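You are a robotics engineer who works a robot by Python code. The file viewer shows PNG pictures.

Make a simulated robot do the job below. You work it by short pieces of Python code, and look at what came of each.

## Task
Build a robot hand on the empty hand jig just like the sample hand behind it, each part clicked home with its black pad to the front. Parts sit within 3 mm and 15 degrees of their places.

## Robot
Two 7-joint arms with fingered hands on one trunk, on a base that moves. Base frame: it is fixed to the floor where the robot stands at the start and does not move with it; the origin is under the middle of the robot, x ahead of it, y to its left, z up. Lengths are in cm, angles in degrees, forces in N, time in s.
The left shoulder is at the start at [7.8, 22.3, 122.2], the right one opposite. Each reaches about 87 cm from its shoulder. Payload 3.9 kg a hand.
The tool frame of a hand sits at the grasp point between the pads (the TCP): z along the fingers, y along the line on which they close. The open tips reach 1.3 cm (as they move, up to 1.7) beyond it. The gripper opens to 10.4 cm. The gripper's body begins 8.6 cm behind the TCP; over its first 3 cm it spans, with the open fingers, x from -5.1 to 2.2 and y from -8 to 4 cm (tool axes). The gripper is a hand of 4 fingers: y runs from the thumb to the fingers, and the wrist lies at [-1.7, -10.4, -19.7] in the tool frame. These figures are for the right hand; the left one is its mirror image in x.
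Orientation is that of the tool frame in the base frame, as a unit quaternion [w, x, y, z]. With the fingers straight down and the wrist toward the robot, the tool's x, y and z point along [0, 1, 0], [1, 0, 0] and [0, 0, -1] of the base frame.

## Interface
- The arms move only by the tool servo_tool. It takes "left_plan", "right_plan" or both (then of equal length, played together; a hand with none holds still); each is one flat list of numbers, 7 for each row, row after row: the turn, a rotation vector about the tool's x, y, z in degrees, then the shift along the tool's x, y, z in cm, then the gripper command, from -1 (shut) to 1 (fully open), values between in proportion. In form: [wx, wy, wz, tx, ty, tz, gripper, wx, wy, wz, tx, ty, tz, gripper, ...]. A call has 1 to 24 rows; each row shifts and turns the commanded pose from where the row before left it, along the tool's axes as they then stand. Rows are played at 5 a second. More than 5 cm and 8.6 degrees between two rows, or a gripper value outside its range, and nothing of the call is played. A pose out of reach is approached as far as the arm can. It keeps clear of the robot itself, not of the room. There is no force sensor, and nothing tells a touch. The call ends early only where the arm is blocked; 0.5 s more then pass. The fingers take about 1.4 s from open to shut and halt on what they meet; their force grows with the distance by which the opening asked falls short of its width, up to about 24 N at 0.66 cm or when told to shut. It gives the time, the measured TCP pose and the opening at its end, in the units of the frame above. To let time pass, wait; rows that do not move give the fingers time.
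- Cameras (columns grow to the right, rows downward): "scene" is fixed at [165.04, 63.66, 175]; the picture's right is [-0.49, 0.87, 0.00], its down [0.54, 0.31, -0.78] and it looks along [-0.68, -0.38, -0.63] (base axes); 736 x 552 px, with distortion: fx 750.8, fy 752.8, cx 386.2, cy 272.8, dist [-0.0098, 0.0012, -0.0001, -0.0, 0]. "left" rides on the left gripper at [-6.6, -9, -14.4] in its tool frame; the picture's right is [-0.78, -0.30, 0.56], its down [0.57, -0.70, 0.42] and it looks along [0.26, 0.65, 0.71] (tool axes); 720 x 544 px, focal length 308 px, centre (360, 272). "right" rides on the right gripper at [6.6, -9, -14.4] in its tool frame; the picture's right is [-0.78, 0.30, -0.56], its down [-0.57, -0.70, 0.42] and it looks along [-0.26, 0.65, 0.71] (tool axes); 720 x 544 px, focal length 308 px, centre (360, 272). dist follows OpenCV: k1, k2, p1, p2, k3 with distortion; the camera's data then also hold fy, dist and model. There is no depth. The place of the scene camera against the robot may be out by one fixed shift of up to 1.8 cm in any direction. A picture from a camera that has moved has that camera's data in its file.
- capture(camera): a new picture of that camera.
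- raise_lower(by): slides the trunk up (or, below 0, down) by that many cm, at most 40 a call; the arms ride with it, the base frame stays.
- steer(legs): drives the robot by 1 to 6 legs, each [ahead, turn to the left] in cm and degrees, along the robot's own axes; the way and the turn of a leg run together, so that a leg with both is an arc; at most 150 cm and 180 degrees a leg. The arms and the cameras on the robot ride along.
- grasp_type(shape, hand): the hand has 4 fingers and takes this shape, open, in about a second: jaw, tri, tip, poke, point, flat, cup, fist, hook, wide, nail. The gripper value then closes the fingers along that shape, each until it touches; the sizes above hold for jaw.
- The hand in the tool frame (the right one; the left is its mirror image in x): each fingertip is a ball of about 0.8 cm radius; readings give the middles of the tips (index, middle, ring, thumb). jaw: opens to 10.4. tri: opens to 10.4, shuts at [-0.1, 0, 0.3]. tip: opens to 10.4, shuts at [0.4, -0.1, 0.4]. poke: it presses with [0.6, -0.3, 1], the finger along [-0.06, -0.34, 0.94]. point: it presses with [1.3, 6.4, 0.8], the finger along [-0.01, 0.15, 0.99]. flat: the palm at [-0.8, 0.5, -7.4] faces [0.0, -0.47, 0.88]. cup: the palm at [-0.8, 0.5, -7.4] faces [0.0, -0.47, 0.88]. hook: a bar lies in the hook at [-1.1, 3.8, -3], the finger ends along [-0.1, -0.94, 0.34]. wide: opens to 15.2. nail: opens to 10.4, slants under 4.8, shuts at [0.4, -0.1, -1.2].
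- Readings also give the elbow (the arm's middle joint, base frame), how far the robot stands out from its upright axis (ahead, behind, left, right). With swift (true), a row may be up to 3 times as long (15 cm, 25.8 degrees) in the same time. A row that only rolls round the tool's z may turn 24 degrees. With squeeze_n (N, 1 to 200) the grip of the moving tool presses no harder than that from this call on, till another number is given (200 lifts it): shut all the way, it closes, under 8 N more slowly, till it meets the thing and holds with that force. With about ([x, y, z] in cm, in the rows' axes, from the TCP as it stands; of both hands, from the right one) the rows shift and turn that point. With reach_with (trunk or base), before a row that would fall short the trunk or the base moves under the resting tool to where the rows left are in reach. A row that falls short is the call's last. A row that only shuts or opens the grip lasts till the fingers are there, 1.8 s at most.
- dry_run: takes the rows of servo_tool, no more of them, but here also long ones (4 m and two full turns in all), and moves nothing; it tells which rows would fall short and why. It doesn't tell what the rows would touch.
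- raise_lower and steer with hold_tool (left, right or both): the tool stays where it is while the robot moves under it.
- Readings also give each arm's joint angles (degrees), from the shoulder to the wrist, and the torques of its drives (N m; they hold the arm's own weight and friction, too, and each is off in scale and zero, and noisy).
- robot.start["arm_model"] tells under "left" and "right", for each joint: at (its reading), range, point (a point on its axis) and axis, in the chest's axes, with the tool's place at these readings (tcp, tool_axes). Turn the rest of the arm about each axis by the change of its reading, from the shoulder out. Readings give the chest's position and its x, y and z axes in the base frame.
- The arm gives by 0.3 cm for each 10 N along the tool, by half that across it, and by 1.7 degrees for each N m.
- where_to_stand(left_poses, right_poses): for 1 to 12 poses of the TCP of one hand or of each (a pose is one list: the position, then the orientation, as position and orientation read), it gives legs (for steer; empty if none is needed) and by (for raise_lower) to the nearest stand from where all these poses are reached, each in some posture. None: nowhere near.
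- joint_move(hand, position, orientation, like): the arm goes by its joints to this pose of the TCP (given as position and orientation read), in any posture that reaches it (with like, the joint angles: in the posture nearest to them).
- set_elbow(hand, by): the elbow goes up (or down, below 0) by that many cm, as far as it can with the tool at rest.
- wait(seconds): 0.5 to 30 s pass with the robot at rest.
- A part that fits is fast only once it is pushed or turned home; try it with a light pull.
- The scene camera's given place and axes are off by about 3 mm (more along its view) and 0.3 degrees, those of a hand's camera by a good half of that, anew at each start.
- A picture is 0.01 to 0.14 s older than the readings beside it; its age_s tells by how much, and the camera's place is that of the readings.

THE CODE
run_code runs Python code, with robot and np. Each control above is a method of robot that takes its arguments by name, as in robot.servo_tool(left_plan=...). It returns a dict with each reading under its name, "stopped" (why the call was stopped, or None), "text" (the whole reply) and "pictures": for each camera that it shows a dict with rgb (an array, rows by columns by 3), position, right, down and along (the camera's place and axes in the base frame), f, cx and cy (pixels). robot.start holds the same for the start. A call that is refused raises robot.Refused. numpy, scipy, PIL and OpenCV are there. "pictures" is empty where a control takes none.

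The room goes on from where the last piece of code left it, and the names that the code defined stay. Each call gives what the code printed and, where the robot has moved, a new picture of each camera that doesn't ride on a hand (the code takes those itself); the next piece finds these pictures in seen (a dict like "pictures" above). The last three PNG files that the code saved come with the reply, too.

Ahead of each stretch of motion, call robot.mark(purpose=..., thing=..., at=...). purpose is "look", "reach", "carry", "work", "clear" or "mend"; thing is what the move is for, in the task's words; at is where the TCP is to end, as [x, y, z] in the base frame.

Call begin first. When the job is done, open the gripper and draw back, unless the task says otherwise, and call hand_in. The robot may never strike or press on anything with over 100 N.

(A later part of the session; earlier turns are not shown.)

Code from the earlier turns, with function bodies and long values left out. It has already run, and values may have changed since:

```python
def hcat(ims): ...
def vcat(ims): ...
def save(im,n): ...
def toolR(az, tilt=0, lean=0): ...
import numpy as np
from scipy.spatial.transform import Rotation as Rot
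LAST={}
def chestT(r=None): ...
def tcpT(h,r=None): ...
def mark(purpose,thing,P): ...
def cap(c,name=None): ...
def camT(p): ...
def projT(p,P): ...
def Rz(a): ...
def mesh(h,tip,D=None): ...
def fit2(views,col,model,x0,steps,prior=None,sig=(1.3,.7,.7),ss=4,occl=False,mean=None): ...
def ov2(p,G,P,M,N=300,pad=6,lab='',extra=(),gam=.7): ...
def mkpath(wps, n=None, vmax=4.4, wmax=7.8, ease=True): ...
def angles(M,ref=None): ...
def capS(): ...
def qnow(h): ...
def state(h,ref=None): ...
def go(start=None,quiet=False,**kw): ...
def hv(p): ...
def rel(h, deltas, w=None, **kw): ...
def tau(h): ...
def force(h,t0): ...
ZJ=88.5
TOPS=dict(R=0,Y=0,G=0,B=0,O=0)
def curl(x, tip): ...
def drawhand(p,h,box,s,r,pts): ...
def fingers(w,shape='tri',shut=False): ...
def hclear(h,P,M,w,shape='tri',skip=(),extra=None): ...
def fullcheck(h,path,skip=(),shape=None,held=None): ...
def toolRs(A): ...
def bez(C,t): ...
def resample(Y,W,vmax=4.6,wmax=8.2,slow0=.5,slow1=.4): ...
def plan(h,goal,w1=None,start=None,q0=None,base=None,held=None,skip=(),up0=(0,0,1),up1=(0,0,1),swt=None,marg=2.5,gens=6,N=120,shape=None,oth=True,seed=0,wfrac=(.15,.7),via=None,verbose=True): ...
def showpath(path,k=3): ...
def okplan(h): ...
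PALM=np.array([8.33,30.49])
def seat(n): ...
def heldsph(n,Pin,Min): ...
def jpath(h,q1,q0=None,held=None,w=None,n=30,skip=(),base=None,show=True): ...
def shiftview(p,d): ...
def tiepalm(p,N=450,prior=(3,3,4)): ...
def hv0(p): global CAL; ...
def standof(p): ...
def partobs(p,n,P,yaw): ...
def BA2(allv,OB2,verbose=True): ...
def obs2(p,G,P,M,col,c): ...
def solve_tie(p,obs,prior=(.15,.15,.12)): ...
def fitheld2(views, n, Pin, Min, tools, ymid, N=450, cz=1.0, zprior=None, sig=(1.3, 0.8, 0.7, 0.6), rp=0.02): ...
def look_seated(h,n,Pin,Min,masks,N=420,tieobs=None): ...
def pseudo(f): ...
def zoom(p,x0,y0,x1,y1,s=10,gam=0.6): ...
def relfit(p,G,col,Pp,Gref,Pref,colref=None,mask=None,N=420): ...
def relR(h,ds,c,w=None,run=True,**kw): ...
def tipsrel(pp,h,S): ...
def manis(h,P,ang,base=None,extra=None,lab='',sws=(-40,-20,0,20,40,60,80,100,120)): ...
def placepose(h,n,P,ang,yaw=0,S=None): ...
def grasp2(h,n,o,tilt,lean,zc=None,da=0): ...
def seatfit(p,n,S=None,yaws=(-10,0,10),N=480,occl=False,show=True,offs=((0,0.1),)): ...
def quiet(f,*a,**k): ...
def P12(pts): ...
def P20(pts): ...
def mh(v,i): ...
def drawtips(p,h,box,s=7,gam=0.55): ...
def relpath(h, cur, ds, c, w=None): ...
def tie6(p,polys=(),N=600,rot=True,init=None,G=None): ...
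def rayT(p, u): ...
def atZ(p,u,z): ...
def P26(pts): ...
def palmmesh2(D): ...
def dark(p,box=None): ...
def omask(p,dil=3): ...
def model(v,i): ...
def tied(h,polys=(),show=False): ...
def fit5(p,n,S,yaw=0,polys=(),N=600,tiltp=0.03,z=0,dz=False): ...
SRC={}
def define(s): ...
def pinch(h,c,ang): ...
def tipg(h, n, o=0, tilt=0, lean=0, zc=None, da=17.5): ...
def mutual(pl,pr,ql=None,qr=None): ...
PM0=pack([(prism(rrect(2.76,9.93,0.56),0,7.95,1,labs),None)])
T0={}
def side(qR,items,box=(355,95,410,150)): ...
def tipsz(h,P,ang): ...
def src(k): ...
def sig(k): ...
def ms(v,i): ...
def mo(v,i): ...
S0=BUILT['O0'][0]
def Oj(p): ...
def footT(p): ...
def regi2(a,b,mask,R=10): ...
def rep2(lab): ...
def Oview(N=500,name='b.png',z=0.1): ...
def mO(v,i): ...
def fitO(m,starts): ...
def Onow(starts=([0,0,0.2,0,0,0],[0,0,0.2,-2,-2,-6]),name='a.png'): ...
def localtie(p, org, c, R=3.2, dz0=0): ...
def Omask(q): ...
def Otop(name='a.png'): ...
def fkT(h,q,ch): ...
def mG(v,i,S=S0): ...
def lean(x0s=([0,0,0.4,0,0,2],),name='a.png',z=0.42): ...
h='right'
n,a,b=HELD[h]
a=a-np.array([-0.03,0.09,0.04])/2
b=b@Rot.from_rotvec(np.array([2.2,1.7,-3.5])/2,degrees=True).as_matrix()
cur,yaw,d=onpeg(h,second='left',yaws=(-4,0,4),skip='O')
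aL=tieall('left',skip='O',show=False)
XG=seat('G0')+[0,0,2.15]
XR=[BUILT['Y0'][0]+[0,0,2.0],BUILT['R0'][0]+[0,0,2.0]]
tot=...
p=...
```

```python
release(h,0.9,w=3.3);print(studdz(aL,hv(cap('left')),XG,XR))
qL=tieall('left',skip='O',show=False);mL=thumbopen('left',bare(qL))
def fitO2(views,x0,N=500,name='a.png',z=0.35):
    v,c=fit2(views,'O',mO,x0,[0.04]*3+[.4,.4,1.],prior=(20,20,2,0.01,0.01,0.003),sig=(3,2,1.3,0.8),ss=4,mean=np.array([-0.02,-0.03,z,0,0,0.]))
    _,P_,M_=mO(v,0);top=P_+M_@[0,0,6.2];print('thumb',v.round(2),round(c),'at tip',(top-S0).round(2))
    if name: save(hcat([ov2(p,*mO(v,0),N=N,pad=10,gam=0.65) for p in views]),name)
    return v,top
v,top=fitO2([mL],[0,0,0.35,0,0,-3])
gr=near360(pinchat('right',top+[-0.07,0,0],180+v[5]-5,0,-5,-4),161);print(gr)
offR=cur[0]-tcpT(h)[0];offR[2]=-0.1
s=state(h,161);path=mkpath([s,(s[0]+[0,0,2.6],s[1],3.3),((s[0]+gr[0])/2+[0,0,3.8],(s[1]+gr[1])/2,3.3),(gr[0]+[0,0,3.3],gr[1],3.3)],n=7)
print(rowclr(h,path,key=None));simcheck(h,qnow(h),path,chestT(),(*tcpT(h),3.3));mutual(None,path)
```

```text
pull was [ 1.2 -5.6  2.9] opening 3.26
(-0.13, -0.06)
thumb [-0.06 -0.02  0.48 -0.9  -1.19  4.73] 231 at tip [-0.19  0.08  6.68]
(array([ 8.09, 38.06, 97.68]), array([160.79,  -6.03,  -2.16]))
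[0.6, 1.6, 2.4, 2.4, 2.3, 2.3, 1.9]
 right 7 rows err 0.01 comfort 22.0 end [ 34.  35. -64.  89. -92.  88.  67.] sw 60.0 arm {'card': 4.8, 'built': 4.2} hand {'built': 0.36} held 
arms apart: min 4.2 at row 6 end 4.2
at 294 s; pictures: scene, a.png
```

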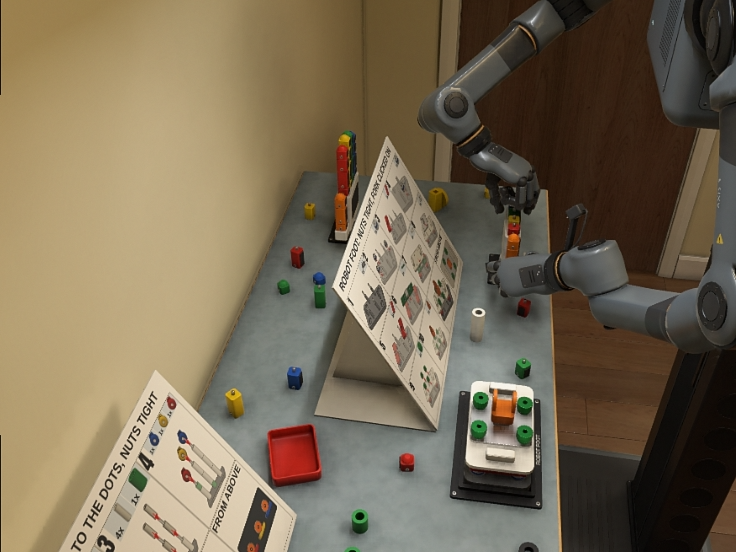

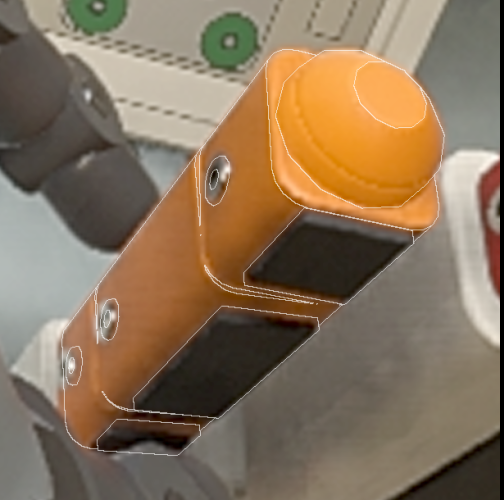

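```python
mark('mend',label('O3'),gr[0]);go(right=path)
qL=tieall('left',skip='O');qR=tieall('right',skip='O')
mL=scenemask(thumbopen('left',bare(qL)),'right',tcpT('right'),S0+[0,0,7],w=3.3) if 0 else thumbopen('left',bare(qL))
mR=addocc(thumbopen('right',bare(qR)),builtitems()[:0]+[(mesh(1.6),BUILT[k][0],Rz(180)) for k in ('R0','Y0')]+[(catmesh([(PM0,np.zeros(3),Rz(180))]),np.r_[PALM,ZJ],np.eye(3))],2)
v,top=fitO2([mL,mR],[0,0,0.35,-1,-1,4],z=0.3)
for n_ in ('R0','Y0'):
    vv,c=fit2([mL,thumbopen('right',bare(qR))],n_[0],lambda v,i:(mesh(1.6),BUILT[n_][0]+v[:3],Rz(180+v[3])),[0,0,0,0],[0.04]*3+[1],prior=(20,20,2,0.01),sig=(2,1.3,0.8),ss=4);print(n_,vv.round(2))
save(hcat([qL['rgb'],qR['rgb']]),'b.png')
```

```text
right P[  8.05  37.97 101.05] ang[160.6  -6.4  -2.3] w3.26 sw60 q[ 34.  35. -64.  89. -91.  88.  67.] zc145.9 {'card': 5.0, 'built': 5.1, 'otherarm': 4.2} err[-0.04 -0.09  0.07] [ 0.2  0.3 -0.1]
tie [ 0.01  0.05 -0.15] [ 0.1  0.2 -0.1] sd [0.04 0.05 0.05] {'jfl': [0.1, 0.1], 'R0': [2.2, -1.5], 'Y0': [-1.2, 0.6], 'G0': [-0.1, -0.1], 'B0': [0.6, 0.1], 'palm': [-0.2, 0.2]} tool [ 8.34 38.36 91.76]
tie [0.13 0.04 0.08] [-0.  -0.   0.1] sd [0.05 0.02 0.07] {'jbl': [-0.2, -0.0], 'jbr': [0.0, 0.1], 'R0': [0.1, 0.2], 'Y0': [0.1, -0.0], 'G0': [-0.2, 0.0], 'B0': [-0.2, 0.0], 'palm': [0.8, -0.2]} tool [  8.14  38.1  101.09]
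thumb [ 0.   -0.06  0.32 -0.35 -0.56  5.13] 213 at tip [-0.06 -0.02  6.52]
R0 [-0.04  0.03 -0.08 -1.75]
Y0 [ 0.02 -0.02  0.04 -2.38]
at 296 s; pictures: scene, a.png, b.png
```

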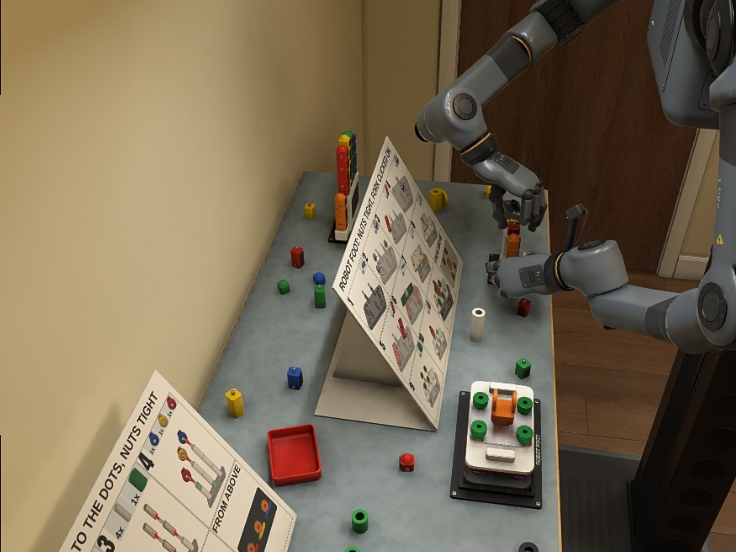

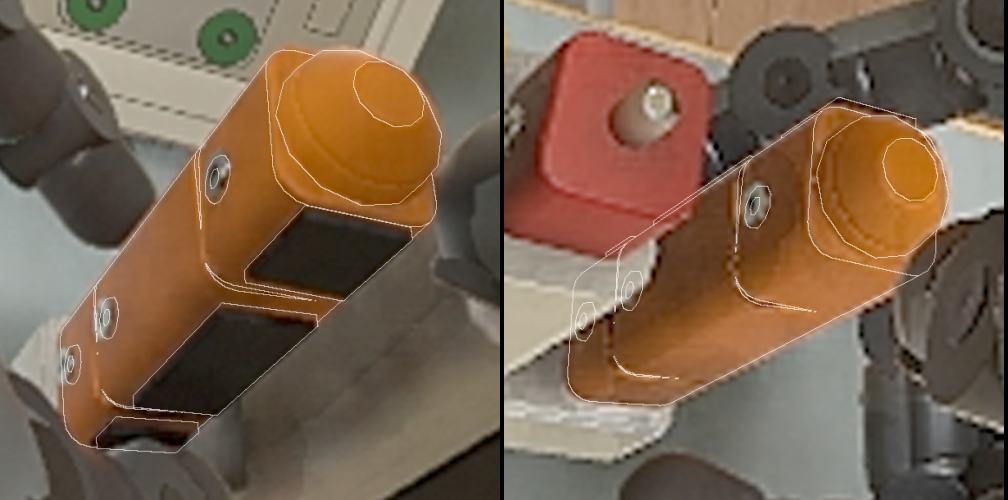

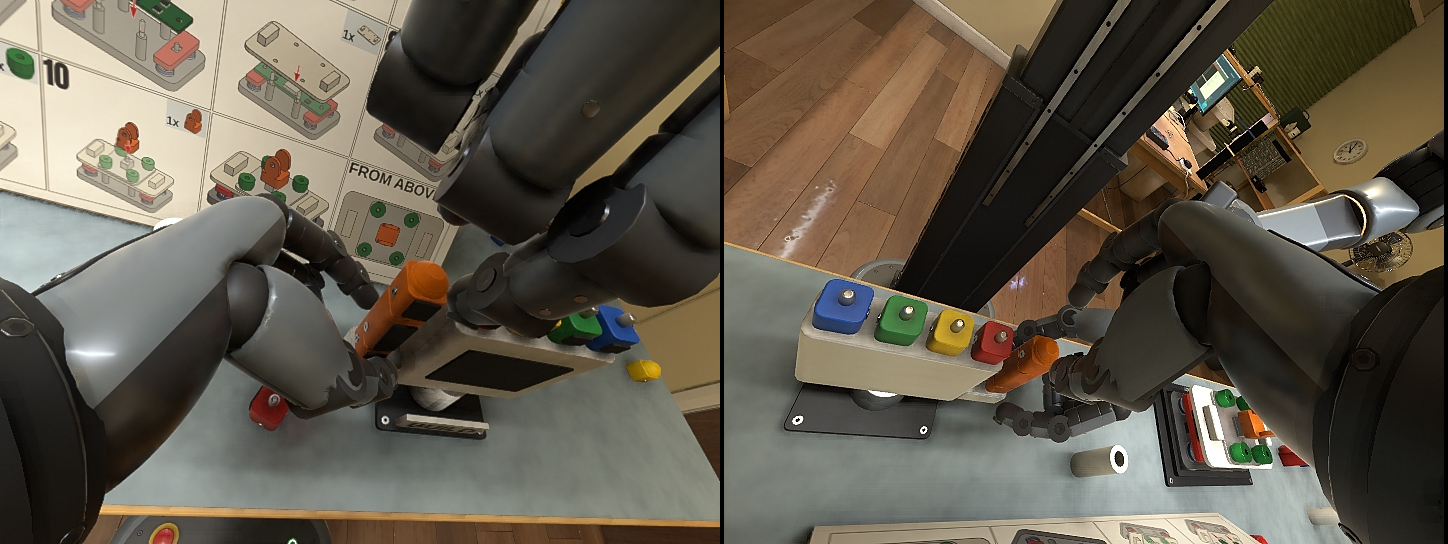

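```python
base=chestT();ql_=qnow('left');PL,ML=qL['tool'];glc=(PL,angles(ML,30))
print((tipsT('left',qL['tool'])[[0,3]]-S0).round(2))
for zc in (4.7,4.9):
  for tl in (-10,-5):
    for lr in (-8,-4,0,4):
        g=near360(pinchat('right',S0+[-0.1,-0.03,zc],183,0,tl,lr),161)
        qr_=qat('right',*g,base,60,1,near=qnow('right'));D=hclear('right',g[0],toolR(*g[1]),3.0,'tip',skip=('O0','O1','O3'))
        C,r=handsph('right',(g[0],toolR(*g[1])),w=1.5);far=np.linalg.norm(C-g[0],axis=1)>3.0
        st=np.minimum(boxd(C,S0+[-0.1,0,3.8],np.array([1.03,0.92,3.5]))-r,np.linalg.norm(C-(S0+[0,0,7.3]),axis=1)-0.85-r)[far].min()
        print(zc,tl,lr,'hands/arms',np.round(pairclr(glc,g,ql_,qr_,base,1.5,3.0),2),np.round(pairclr(glc,g,ql_,qr_,base,1.5,1.5)[0],2),'built %.2f stack %.2f'%(D['built'],st))
```

```text
[[ 2.43  0.51  1.17]
 [-2.32 -0.2   1.46]]
4.7 -10 -8 hands/arms [0.88 2.  ] 0.91 built 0.21 stack 0.02
4.7 -10 -4 hands/arms [0.86 1.64] 0.88 built 0.21 stack 0.13
4.7 -10 0 hands/arms [0.84 1.29] 0.85 built 0.22 stack 0.26
4.7 -10 4 hands/arms [0.67 0.96] 0.82 built 0.22 stack 0.40
4.7 -5 -8 hands/arms [0.75 2.05] 0.75 built 0.19 stack -0.01
4.7 -5 -4 hands/arms [0.73 1.69] 0.73 built 0.23 stack 0.10
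4.7 -5 0 hands/arms [0.71 1.36] 0.71 built 0.23 stack 0.23
4.7 -5 4 hands/arms [0.47 1.05] 0.7 built 0.23 stack 0.34
4.9 -10 -8 hands/arms [1.01 2.09] 1.05 built 0.21 stack 0.18
4.9 -10 -4 hands/arms [0.99 1.72] 1.02 built 0.21 stack 0.27
4.9 -10 0 hands/arms [0.97 1.37] 0.99 built 0.22 stack 0.38
4.9 -10 4 hands/arms [0.76 1.03] 0.96 built 0.22 stack 0.49
4.9 -5 -8 hands/arms [0.88 2.11] 0.88 built 0.23 stack 0.16
4.9 -5 -4 hands/arms [0.86 1.75] 0.86 built 0.23 stack 0.25
4.9 -5 0 hands/arms [0.85 1.41] 0.85 built 0.23 stack 0.36
4.9 -5 4 hands/arms [0.55 1.1 ] 0.83 built 0.23 stack 0.37
at 296 s; pictures: none, as the robot has not moved
```

```python
h='right';cur=qR['tool'];g=near360(pinchat('right',S0+[-0.11,-0.04,4.8],183,0,-6,-3),161)
path=mkpath([(cur[0],angles(cur[1],161),3.3),(g[0]+[0,0,2.2],g[1],3.3),(g[0],g[1],3.0)],n=6,vmax=2.0)
PL0,ML0=tcpT('left');pl=[(PL0+np.array([-0.1,-0.15,-0.1])*f,ML0,3.0) for f in (0.3,0.6,1,1,1,1)]
if dry2(right=path,left=pl):
    mark('mend',label('O1'),g[0]);go(start={h:cur},right=path,left=pl)
    qL=tieall('left',skip='ORY',show=False);qR=tieall('right',skip='O',show=False)
    print((tipsT('left',qL['tool'])[[0,3]]-S0).round(2),(tipsT('right',qR['tool'])[[0,3]]-S0).round(2))
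    save(hcat([zoom(qL,300,200,500,420,s=3),zoom(qR,230,240,430,460,s=3)]),'a.png')
```

```text
dry: every row is in reach |  | 
left P[ 8.2  38.02 91.8 ] ang[ 30.5  18.4 -50.9] w2.95 sw15 q[-12.  36. -66.  93. -72. -25. 170.] zc146.0 {'tubes': 2.9, 'built': 2.1, 'otherarm': 3.6} err[ 0.01 -0.24  0.01] [0. 0. 0.]
right P[ 8.2  37.89 95.7 ] ang[164.   -6.6  -1.1] w2.99 sw61 q[ 34.  30. -68.  78. -93.  86.  60.] zc146.0 {'card': 2.2, 'strut': 4.7, 'built': 1.8, 'otherarm': 3.6} err[-0.02 -0.06 -0.1 ] [ 0.2 -0.1 -0.1]
[[ 2.31  0.26  1.06]
 [-2.3  -0.4   1.29]] [[-2.41  0.03  4.88]
 [ 2.22 -0.36  4.46]]
at 297 s; pictures: scene, a.png
```

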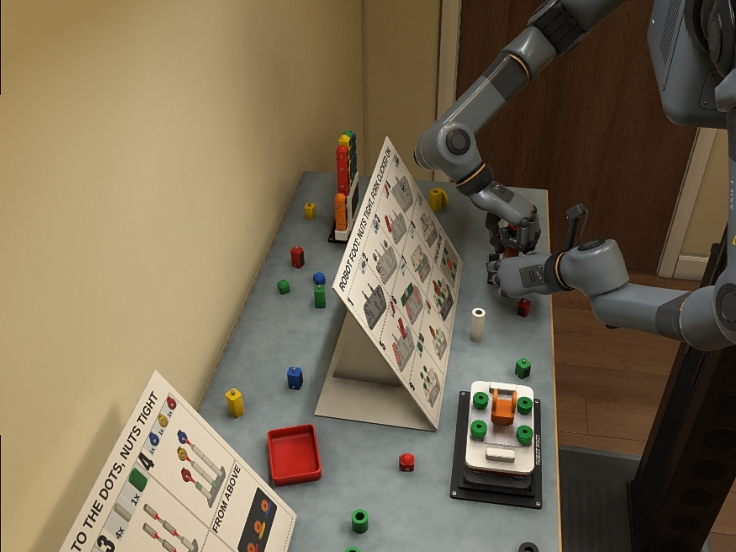

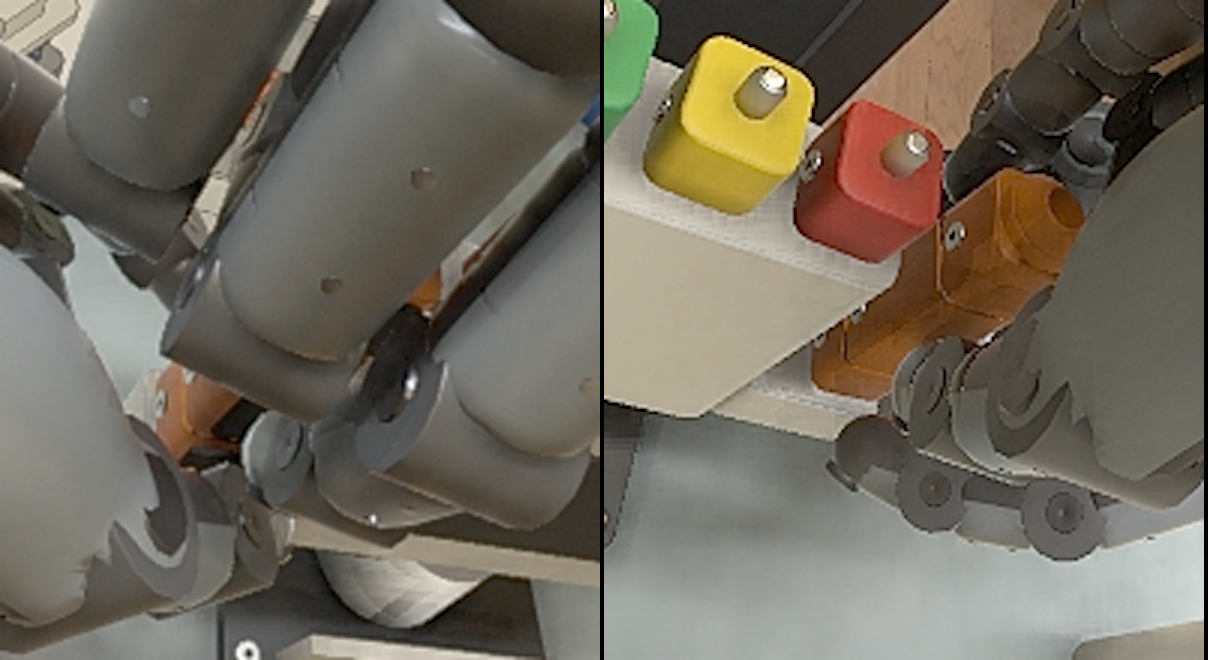

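```python
tl0,tr0=tau('left'),tau('right');mark('mend',label('O1'),tcpT('right')[0]+[0,0,1.5])
def both(dl,dr,wl=0,wr=0,n=1,**kw):
    (Pl,Ml),(Pr,Mr)=tcpT('left'),tcpT('right')
    return go(quiet=True,left=[(Pl+np.array(dl)*(i+1)/n,Ml,wl) for i in range(n)],right=[(Pr+np.array(dr)*(i+1)/n,Mr,wr) for i in range(n)],**kw)
both([0,0,0],[0,0,0],squeeze_n=200);zl,zr=tcpT('left')[0][2],tcpT('right')[0][2]
def rep3(lab): print(lab,'L',force('left',tl0).round(1),round(tcpT('left')[0][2]-zl,2),LAST['left_fingertips'][0],LAST['left_fingertips'][3],'R',force('right',tr0).round(1),round(tcpT('right')[0][2]-zr,2),LAST['right_fingertips'][0],LAST['right_fingertips'][3])
rep3('shut');pA=hv(cap('right'))
for d in (0.35,0.2,0.15,0.15):
    both([0,0,-d],[0,0,d],n=2);rep3(d)
    if tcpT('right')[0][2]-zr>0.45 and force('right',tr0)[2]<3: break
pB_=hv(cap('right'));save(hcat([zoom(p,250,260,430,440,s=3) for p in (pA,pB_)]),'a.png')
```

```text
shut L [ 0.9  1.4 -1. ] 0.0 [-0.81, 1.29, 0.39] [0.43, -1.6, 0.23] R [1.  1.  0.1] 0.0 [0.77, 1.41, 0.4] [-0.42, -1.53, 0.14]
0.35 L [ 0.5  1.3 -6.2] -0.27 [-0.81, 1.29, 0.39] [0.23, -1.58, 0.27] R [-0.1 -0.2  1.2] 0.12 [0.77, 1.41, 0.4] [-0.22, -1.5, 0.25]
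0.2 L [  3.   -1.  -11.8] -0.43 [-0.81, 1.29, 0.39] [0.13, -1.64, 0.22] R [0.2 0.1 0. ] 0.46 [0.77, 1.41, 0.4] [-0.05, -1.55, 0.32]
at 300 s; pictures: scene, a.png
```

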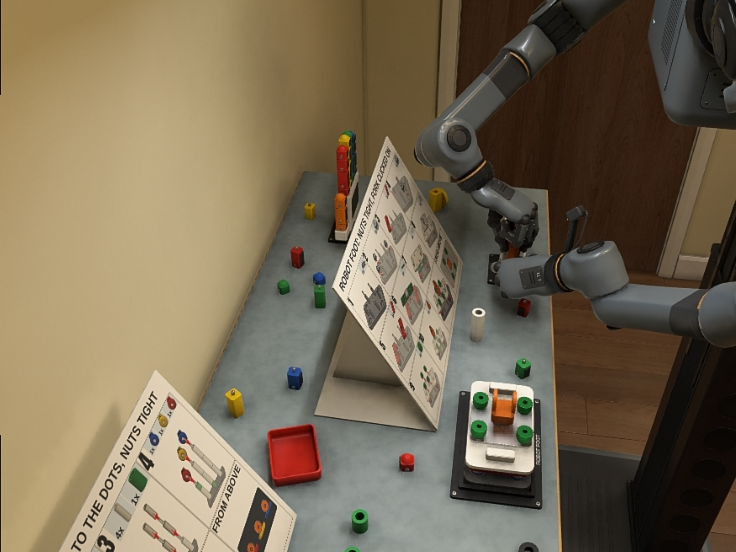

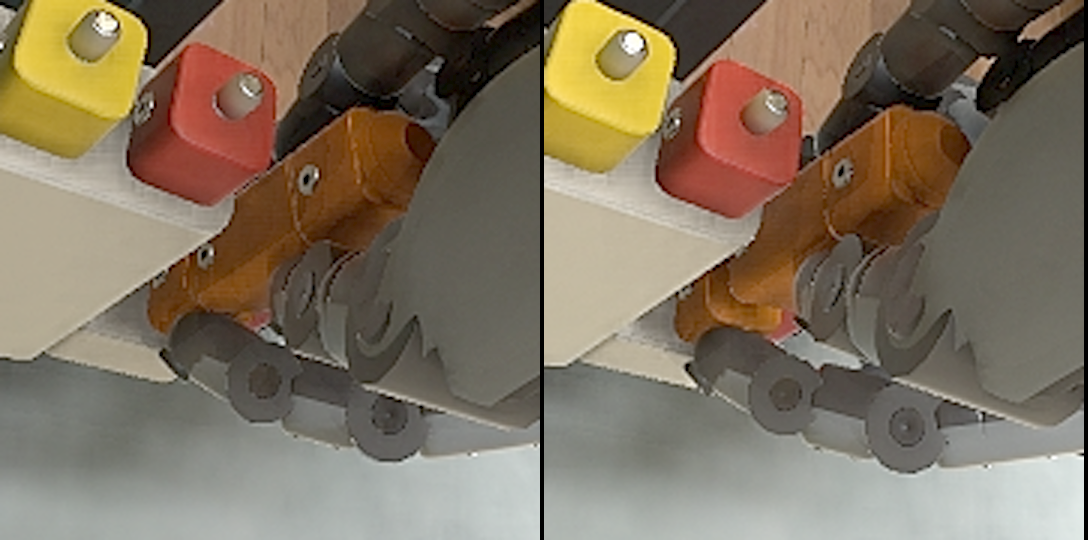

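```python
import time
for n in ['both','rep3','rel','force','release','put','over','onpeg','measure']:
    try:
        src(n)
    except Exception as e: print(n,e)
```

```text
both 'both'
rep3 'rep3'
rel 'rel'
force 'force'
at 300 s; pictures: none, as the robot has not moved
```

```python
import inspect
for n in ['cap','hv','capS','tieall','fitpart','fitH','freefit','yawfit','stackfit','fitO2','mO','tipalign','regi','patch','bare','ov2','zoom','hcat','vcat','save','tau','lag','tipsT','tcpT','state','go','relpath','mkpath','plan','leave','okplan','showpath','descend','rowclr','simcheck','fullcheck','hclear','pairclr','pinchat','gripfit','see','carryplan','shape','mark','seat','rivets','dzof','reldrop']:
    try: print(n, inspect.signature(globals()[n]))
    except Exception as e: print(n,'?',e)
import dis
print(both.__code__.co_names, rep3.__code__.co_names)
rep3('now')
```

```text
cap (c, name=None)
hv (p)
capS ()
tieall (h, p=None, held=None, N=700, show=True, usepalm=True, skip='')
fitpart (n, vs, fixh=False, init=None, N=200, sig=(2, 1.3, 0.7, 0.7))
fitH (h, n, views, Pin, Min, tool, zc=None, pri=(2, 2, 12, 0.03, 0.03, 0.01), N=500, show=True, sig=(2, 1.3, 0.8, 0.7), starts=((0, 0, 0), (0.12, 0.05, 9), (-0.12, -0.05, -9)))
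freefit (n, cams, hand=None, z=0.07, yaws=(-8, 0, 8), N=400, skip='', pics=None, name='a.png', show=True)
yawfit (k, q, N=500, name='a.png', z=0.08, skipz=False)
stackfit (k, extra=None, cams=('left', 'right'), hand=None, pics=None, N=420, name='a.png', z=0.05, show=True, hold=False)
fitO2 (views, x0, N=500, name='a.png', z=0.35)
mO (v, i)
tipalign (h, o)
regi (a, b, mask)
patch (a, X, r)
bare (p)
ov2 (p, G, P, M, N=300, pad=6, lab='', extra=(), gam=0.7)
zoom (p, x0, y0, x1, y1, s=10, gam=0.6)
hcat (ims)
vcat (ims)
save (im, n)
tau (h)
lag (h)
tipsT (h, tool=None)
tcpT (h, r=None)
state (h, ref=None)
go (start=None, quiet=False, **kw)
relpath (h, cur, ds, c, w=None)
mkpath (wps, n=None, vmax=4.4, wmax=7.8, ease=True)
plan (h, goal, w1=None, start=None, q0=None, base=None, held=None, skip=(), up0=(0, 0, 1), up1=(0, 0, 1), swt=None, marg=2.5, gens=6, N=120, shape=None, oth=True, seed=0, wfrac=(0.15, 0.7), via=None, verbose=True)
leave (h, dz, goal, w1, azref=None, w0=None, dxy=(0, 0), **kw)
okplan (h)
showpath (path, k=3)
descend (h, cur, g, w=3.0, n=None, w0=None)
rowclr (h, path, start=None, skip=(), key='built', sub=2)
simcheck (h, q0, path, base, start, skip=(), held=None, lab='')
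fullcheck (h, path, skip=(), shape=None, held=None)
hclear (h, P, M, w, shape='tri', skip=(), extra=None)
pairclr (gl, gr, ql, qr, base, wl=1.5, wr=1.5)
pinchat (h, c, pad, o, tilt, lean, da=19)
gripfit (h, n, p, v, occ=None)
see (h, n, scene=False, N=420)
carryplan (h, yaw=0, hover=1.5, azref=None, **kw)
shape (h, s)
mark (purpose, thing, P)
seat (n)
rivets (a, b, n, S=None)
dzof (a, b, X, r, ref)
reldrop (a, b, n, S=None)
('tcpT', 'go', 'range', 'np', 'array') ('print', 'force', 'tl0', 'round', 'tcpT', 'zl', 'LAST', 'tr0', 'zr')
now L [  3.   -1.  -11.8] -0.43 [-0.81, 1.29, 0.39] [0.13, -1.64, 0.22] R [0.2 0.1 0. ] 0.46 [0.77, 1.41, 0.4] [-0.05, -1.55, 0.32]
at 300 s; pictures: none, as the robot has not moved
```

```python
pl=hv(cap('left'));pr=hv(cap('right'))
print(pl.keys())
import PIL.Image as I
def rgb(p): return p['rgb']
I.fromarray(np.hstack([pl['rgb'],pr['rgb']])).save('b.png')
print(state('left',30),state('right',156))
print(LAST.keys())
print(S0,seat('O0') if False else '',TOPS,BUILT)
```

```text
dict_keys(['position', 'right', 'down', 'along', 'f', 'cx', 'cy', 'age_s', 'rgb', 'cam', 'read', 'tool'])
(array([ 8.28, 37.81, 91.43]), array([ 30.59,  18.59, -51.05]), 0) (array([ 8.06, 38.  , 96.23]), array([164.03,  -6.6 ,  -1.23]), 0)
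dict_keys(['stopped', 'text', 't', 'left_position', 'left_orientation', 'left_gripper_width', 'left_shape', 'left_fingertips', 'left_joint angles', 'left_joint torques', 'left_elbow', 'right_position', 'right_orientation', 'right_gripper_width', 'right_shape', 'right_fingertips', 'right_joint angles', 'right_joint torques', 'right_elbow', "left joints allow a turn about the tool's z of", "right joints allow a turn about the tool's z of", 'trunk travel left (down, up)', 'robot x, y, heading', 'stands out', 'chest position', 'chest axes'])
[ 8.34 37.63 90.65]  {'R': 1.6, 'Y': 1.6, 'G': 1.6, 'B': 1.6, 'O': 7.1} {'O0': (array([ 8.34, 37.63, 90.65]), 3.0), 'O1': (array([ 8.34, 37.63, 92.25]), 1.0), 'R0': (array([ 8.33, 34.26, 96.47]), -1.5), 'Y0': (array([ 8.33, 31.75, 96.47]), -3.0), 'B0': (array([ 8.33, 26.72, 96.47]), 1.0), 'O3': (array([ 8.33, 37.63, 95.85]), 0.0), 'G0': (array([ 8.33, 29.23, 96.47]), 0.9)}
at 300 s; pictures: b.png
```

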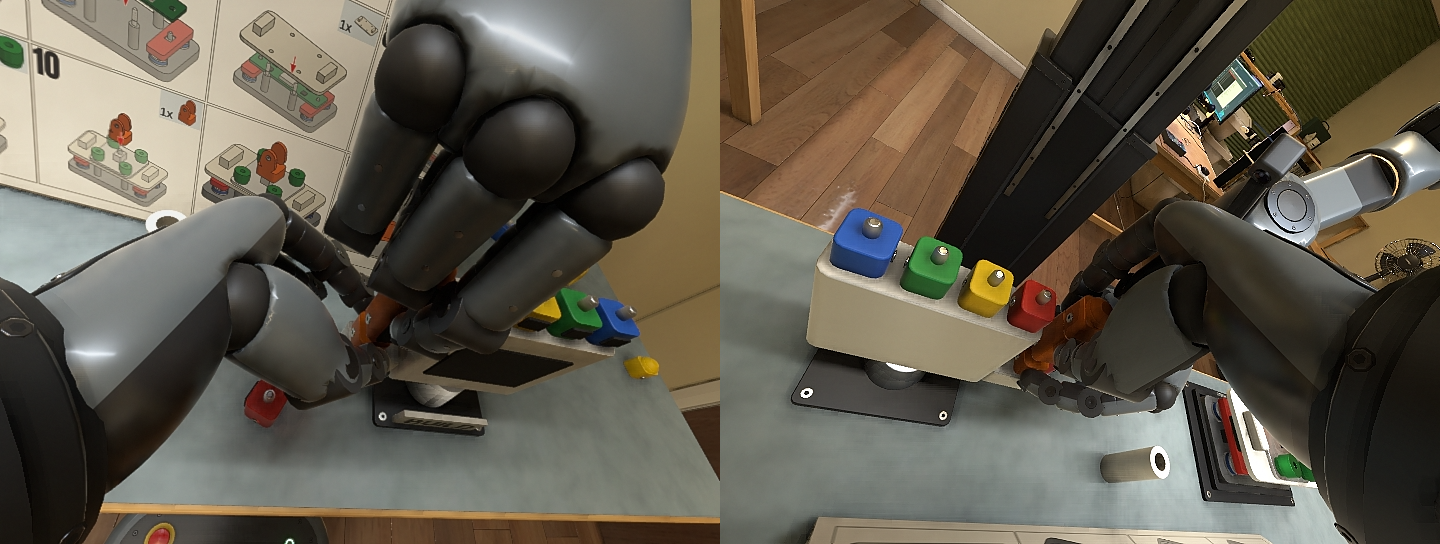

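```python
s=capS()
save(hcat([zoom(pl,320,260,440,400,s=5),zoom(pr,280,270,420,420,s=5)]),'a.png')
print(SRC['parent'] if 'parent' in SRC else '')
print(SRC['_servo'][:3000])
```

```text
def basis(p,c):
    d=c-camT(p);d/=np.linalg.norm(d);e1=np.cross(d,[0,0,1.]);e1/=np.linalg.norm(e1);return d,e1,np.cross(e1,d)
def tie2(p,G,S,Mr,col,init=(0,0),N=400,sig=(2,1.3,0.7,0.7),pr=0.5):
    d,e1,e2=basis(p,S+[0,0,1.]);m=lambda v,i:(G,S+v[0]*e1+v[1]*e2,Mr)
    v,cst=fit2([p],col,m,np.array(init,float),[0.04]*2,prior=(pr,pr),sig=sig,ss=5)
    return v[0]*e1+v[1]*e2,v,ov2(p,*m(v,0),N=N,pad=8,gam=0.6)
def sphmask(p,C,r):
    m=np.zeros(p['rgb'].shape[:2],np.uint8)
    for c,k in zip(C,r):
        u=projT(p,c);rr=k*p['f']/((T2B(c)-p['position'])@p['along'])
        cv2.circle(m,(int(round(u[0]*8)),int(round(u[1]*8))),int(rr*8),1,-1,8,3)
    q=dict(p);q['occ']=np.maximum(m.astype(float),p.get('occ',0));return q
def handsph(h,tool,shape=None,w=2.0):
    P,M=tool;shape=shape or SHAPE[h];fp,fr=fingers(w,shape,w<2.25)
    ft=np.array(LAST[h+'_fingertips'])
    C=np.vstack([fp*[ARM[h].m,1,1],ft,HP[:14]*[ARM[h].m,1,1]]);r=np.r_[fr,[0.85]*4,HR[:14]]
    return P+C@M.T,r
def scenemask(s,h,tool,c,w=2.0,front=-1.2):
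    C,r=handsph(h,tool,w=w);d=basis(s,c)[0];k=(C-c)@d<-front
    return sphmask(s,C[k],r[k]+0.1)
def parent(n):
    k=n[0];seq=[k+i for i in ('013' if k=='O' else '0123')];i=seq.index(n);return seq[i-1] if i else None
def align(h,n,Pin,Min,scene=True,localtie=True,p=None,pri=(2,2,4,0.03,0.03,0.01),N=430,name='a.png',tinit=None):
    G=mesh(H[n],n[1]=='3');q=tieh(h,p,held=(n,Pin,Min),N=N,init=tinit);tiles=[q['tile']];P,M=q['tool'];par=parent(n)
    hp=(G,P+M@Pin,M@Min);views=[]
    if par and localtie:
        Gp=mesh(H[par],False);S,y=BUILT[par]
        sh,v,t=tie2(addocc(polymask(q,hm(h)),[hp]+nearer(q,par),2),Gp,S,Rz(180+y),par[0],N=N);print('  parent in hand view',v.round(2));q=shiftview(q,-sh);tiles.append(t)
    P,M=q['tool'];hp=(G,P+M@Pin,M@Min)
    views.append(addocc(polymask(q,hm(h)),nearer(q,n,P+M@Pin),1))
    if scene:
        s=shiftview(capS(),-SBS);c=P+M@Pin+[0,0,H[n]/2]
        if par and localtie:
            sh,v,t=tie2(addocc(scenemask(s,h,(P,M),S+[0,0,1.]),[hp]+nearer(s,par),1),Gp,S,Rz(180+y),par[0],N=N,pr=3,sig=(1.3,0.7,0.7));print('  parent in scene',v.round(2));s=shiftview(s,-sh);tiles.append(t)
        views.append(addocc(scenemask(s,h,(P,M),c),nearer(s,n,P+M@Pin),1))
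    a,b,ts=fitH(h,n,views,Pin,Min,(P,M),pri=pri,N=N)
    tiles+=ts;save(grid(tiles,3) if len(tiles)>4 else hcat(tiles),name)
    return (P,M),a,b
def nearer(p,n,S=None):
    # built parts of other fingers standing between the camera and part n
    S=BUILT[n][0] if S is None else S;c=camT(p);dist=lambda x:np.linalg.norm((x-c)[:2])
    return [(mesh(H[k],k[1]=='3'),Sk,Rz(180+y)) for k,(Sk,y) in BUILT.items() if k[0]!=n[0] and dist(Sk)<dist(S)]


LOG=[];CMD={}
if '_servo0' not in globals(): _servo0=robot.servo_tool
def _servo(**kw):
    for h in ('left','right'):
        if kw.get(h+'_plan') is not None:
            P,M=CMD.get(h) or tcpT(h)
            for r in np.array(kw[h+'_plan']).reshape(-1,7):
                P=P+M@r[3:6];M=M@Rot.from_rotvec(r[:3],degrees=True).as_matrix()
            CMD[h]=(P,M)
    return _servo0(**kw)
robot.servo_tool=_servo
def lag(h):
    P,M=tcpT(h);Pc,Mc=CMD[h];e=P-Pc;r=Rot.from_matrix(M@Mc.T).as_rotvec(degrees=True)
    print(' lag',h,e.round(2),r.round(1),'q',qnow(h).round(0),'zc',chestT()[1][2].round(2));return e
at 300 s; pictures: a.png
```

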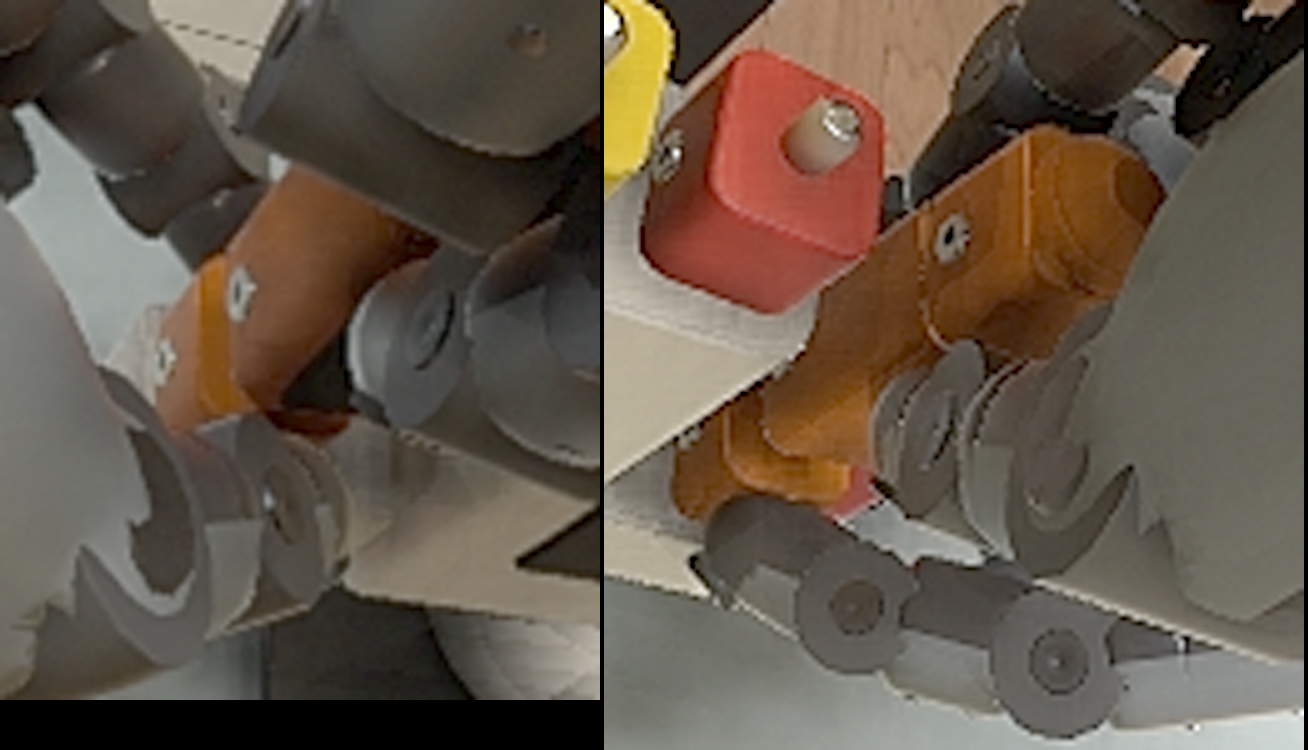

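```python
lag('left');lag('right')
mark('mend','orange thumb knuckle',tcpT('left')[0]+[0,0,0.6])
both((0,0,0),(0,0,0.6));rep3('right up')
pA=(hv(cap('left')),hv(cap('right')))
both((0,0,0.4),(0,0,0));rep3('ease')
both((0,0,0.3),(0,0,0));rep3('ease')
pB=(hv(cap('left')),hv(cap('right')))
lag('left')
save(vcat([hcat([zoom(a,320,260,440,400,s=5),zoom(b,280,280,420,420,s=5)]) for a,b in (pA,pB)]),'a.png')
```

```text
off aim left [ 0.17 -0.2   0.04]; off aim right [-0.15  0.18  0.14];right up L [ 2.5 -0.2 -9. ] -0.43 [-0.81, 1.29, 0.39] [0.13, -1.64, 0.22] R [0.3 0.3 0.7] 1.02 [0.77, 1.41, 0.4] [-0.05, -1.55, 0.32]
ease L [ 1.4  1.  -3.1] -0.18 [-0.81, 1.29, 0.39] [0.13, -1.64, 0.22] R [ 0.5 -0.4  0.6] 1.03 [0.77, 1.41, 0.4] [-0.05, -1.55, 0.32]
ease L [-1.1  2.3  1.3] -0.02 [-0.81, 1.29, 0.39] [0.13, -1.64, 0.22] R [ 0.1 -0.2  0.2] 1.01 [0.77, 1.41, 0.4] [-0.05, -1.55, 0.32]
 off aim left [ 0.02  0.08 -0.14];
at 304 s; pictures: scene, a.png
```

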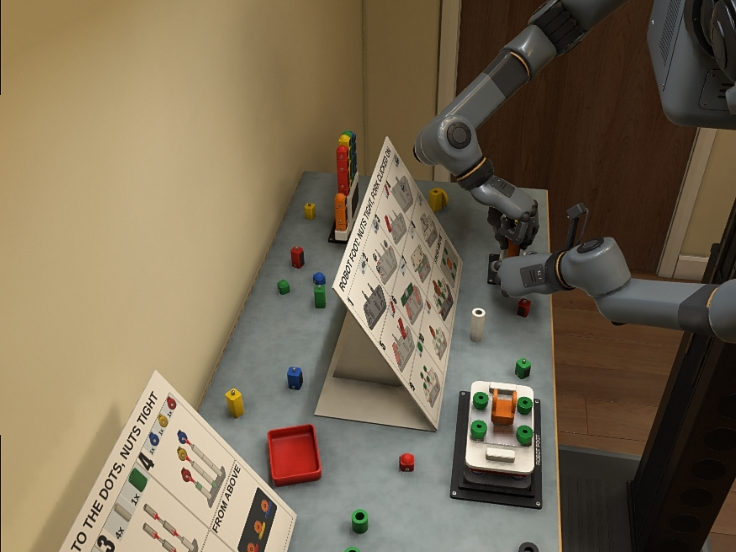

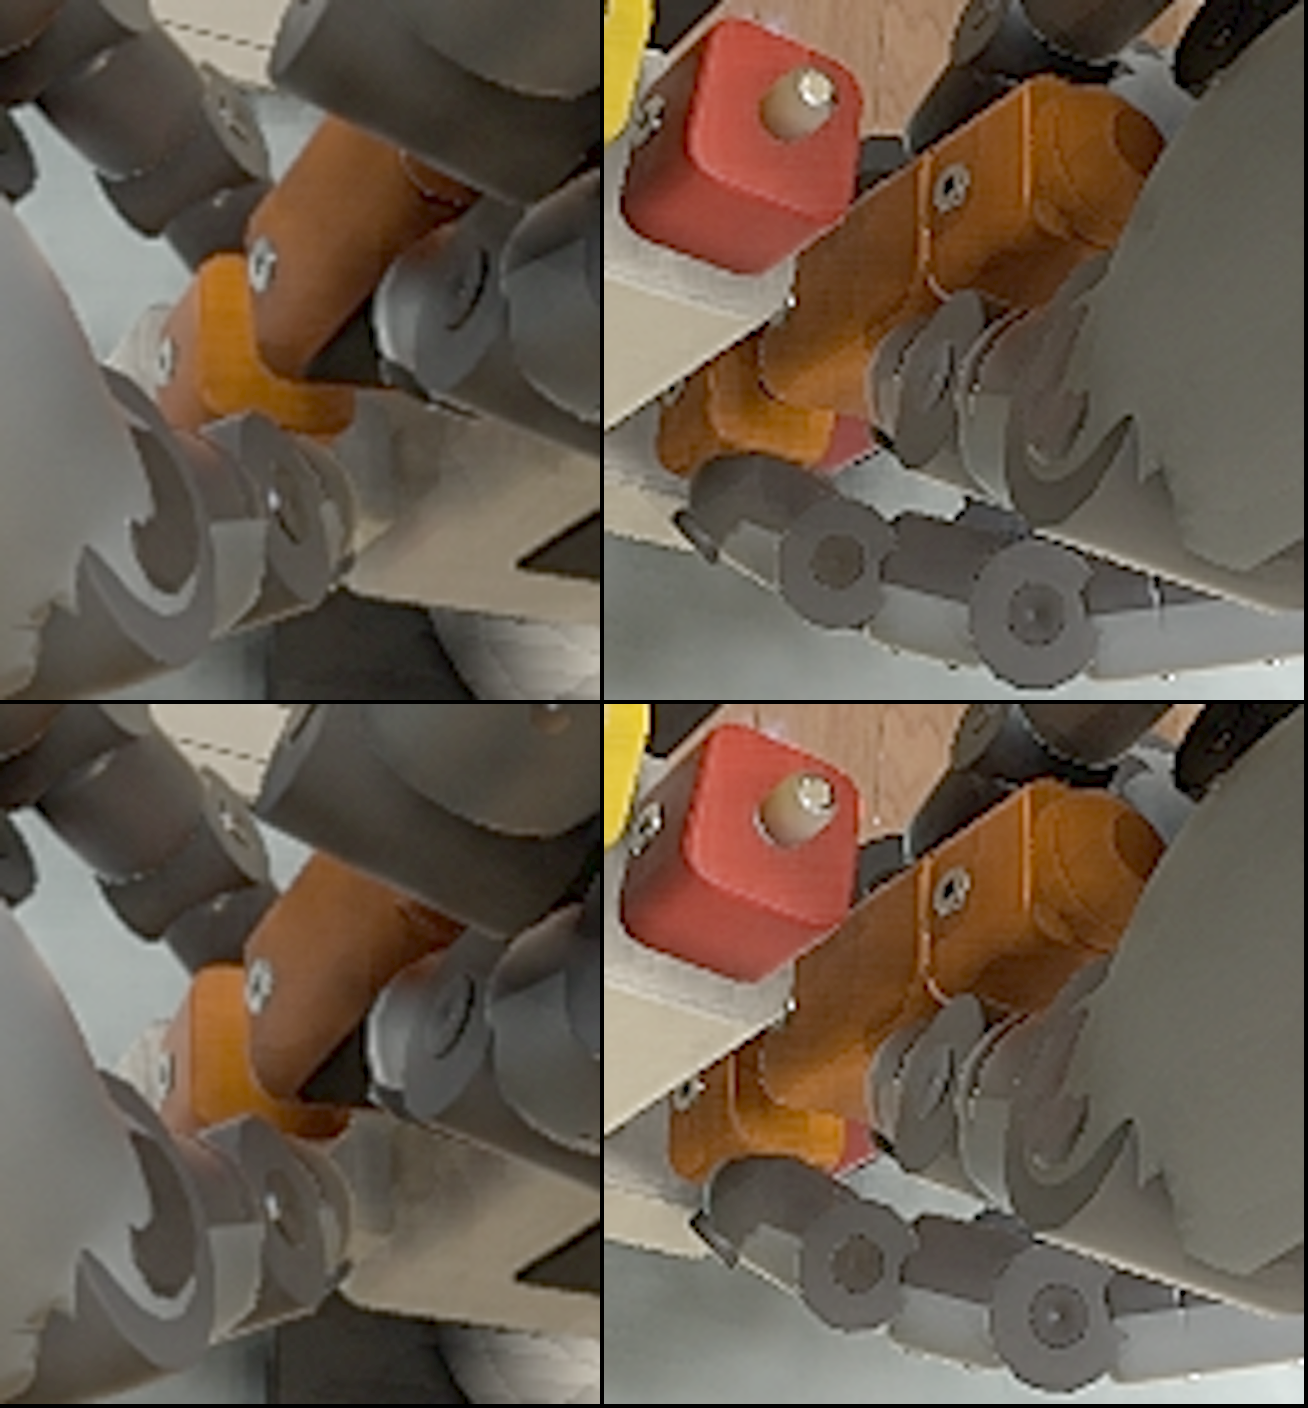

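```python
a,b=bare(pA[1]),bare(pB[1])
R0s=BUILT['R0'][0]
for X in (S0+[0,-0.95,0.8],S0+[0.9,-0.9,0.5],S0+[0.9,-0.9,1.7],S0+[0.9,0.5,1.8]):
    print(projT(a,X).round(0),studdz(a,b,X,[R0s+[0,0,2.2],R0s+[0,-0.95,0.6]],r=0.5))
print(projT(a,R0s+[0,0,2.2]))
print(camT(a))
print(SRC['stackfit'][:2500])
```

```text
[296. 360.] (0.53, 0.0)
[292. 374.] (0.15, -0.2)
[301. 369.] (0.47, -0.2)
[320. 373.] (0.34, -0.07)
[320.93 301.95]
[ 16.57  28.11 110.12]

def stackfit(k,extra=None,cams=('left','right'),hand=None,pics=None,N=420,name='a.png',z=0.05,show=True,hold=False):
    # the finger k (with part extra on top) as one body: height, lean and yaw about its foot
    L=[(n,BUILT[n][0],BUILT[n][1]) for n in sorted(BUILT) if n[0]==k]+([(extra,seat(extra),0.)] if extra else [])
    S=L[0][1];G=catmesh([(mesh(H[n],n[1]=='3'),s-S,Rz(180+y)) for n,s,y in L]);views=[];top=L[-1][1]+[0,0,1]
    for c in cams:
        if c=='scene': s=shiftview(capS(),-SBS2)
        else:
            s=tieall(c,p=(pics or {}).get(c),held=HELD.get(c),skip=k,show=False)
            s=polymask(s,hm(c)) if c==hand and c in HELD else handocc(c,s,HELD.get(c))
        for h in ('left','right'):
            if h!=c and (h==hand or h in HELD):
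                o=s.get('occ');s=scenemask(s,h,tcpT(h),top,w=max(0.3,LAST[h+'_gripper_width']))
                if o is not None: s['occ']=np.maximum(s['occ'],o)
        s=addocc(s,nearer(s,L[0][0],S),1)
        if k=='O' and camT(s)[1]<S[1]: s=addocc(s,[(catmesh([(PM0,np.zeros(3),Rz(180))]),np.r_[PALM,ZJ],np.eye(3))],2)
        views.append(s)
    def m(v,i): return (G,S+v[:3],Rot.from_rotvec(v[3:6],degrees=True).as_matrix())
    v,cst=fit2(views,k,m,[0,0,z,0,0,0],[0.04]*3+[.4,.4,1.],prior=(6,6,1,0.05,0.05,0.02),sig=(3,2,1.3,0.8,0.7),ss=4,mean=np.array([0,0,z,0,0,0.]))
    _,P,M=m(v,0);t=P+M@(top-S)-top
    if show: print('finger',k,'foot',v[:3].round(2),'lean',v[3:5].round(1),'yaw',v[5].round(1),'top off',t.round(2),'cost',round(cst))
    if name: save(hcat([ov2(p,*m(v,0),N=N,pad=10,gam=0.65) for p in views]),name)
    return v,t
at 304 s; pictures: none, as the robot has not moved
```

```python
print(tcpT('left')[0].round(2))
both((0,0,0.17),(0,0,0.17));rep3('pull');print(tcpT('left')[0].round(2))
pC=(hv(cap('left')),hv(cap('right')))
lag('left')
save(vcat([hcat([zoom(a,320,260,440,400,s=5),zoom(b,270,310,370,410,s=7)]) for a,b in (pB,pC)]),'a.png')
```

```text
[ 8.15 38.04 91.84]
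pull L [-0.4 -0.3 -0.8] 0.19 [-0.81, 1.29, 0.39] [0.13, -1.64, 0.22] R [0.1 0.7 0. ] 1.3 [0.77, 1.41, 0.4] [-0.05, -1.55, 0.32]
[ 8.16 37.99 92.05]
 off aim left [ 0.   -0.04  0.04];
at 304 s; pictures: scene, a.png
```

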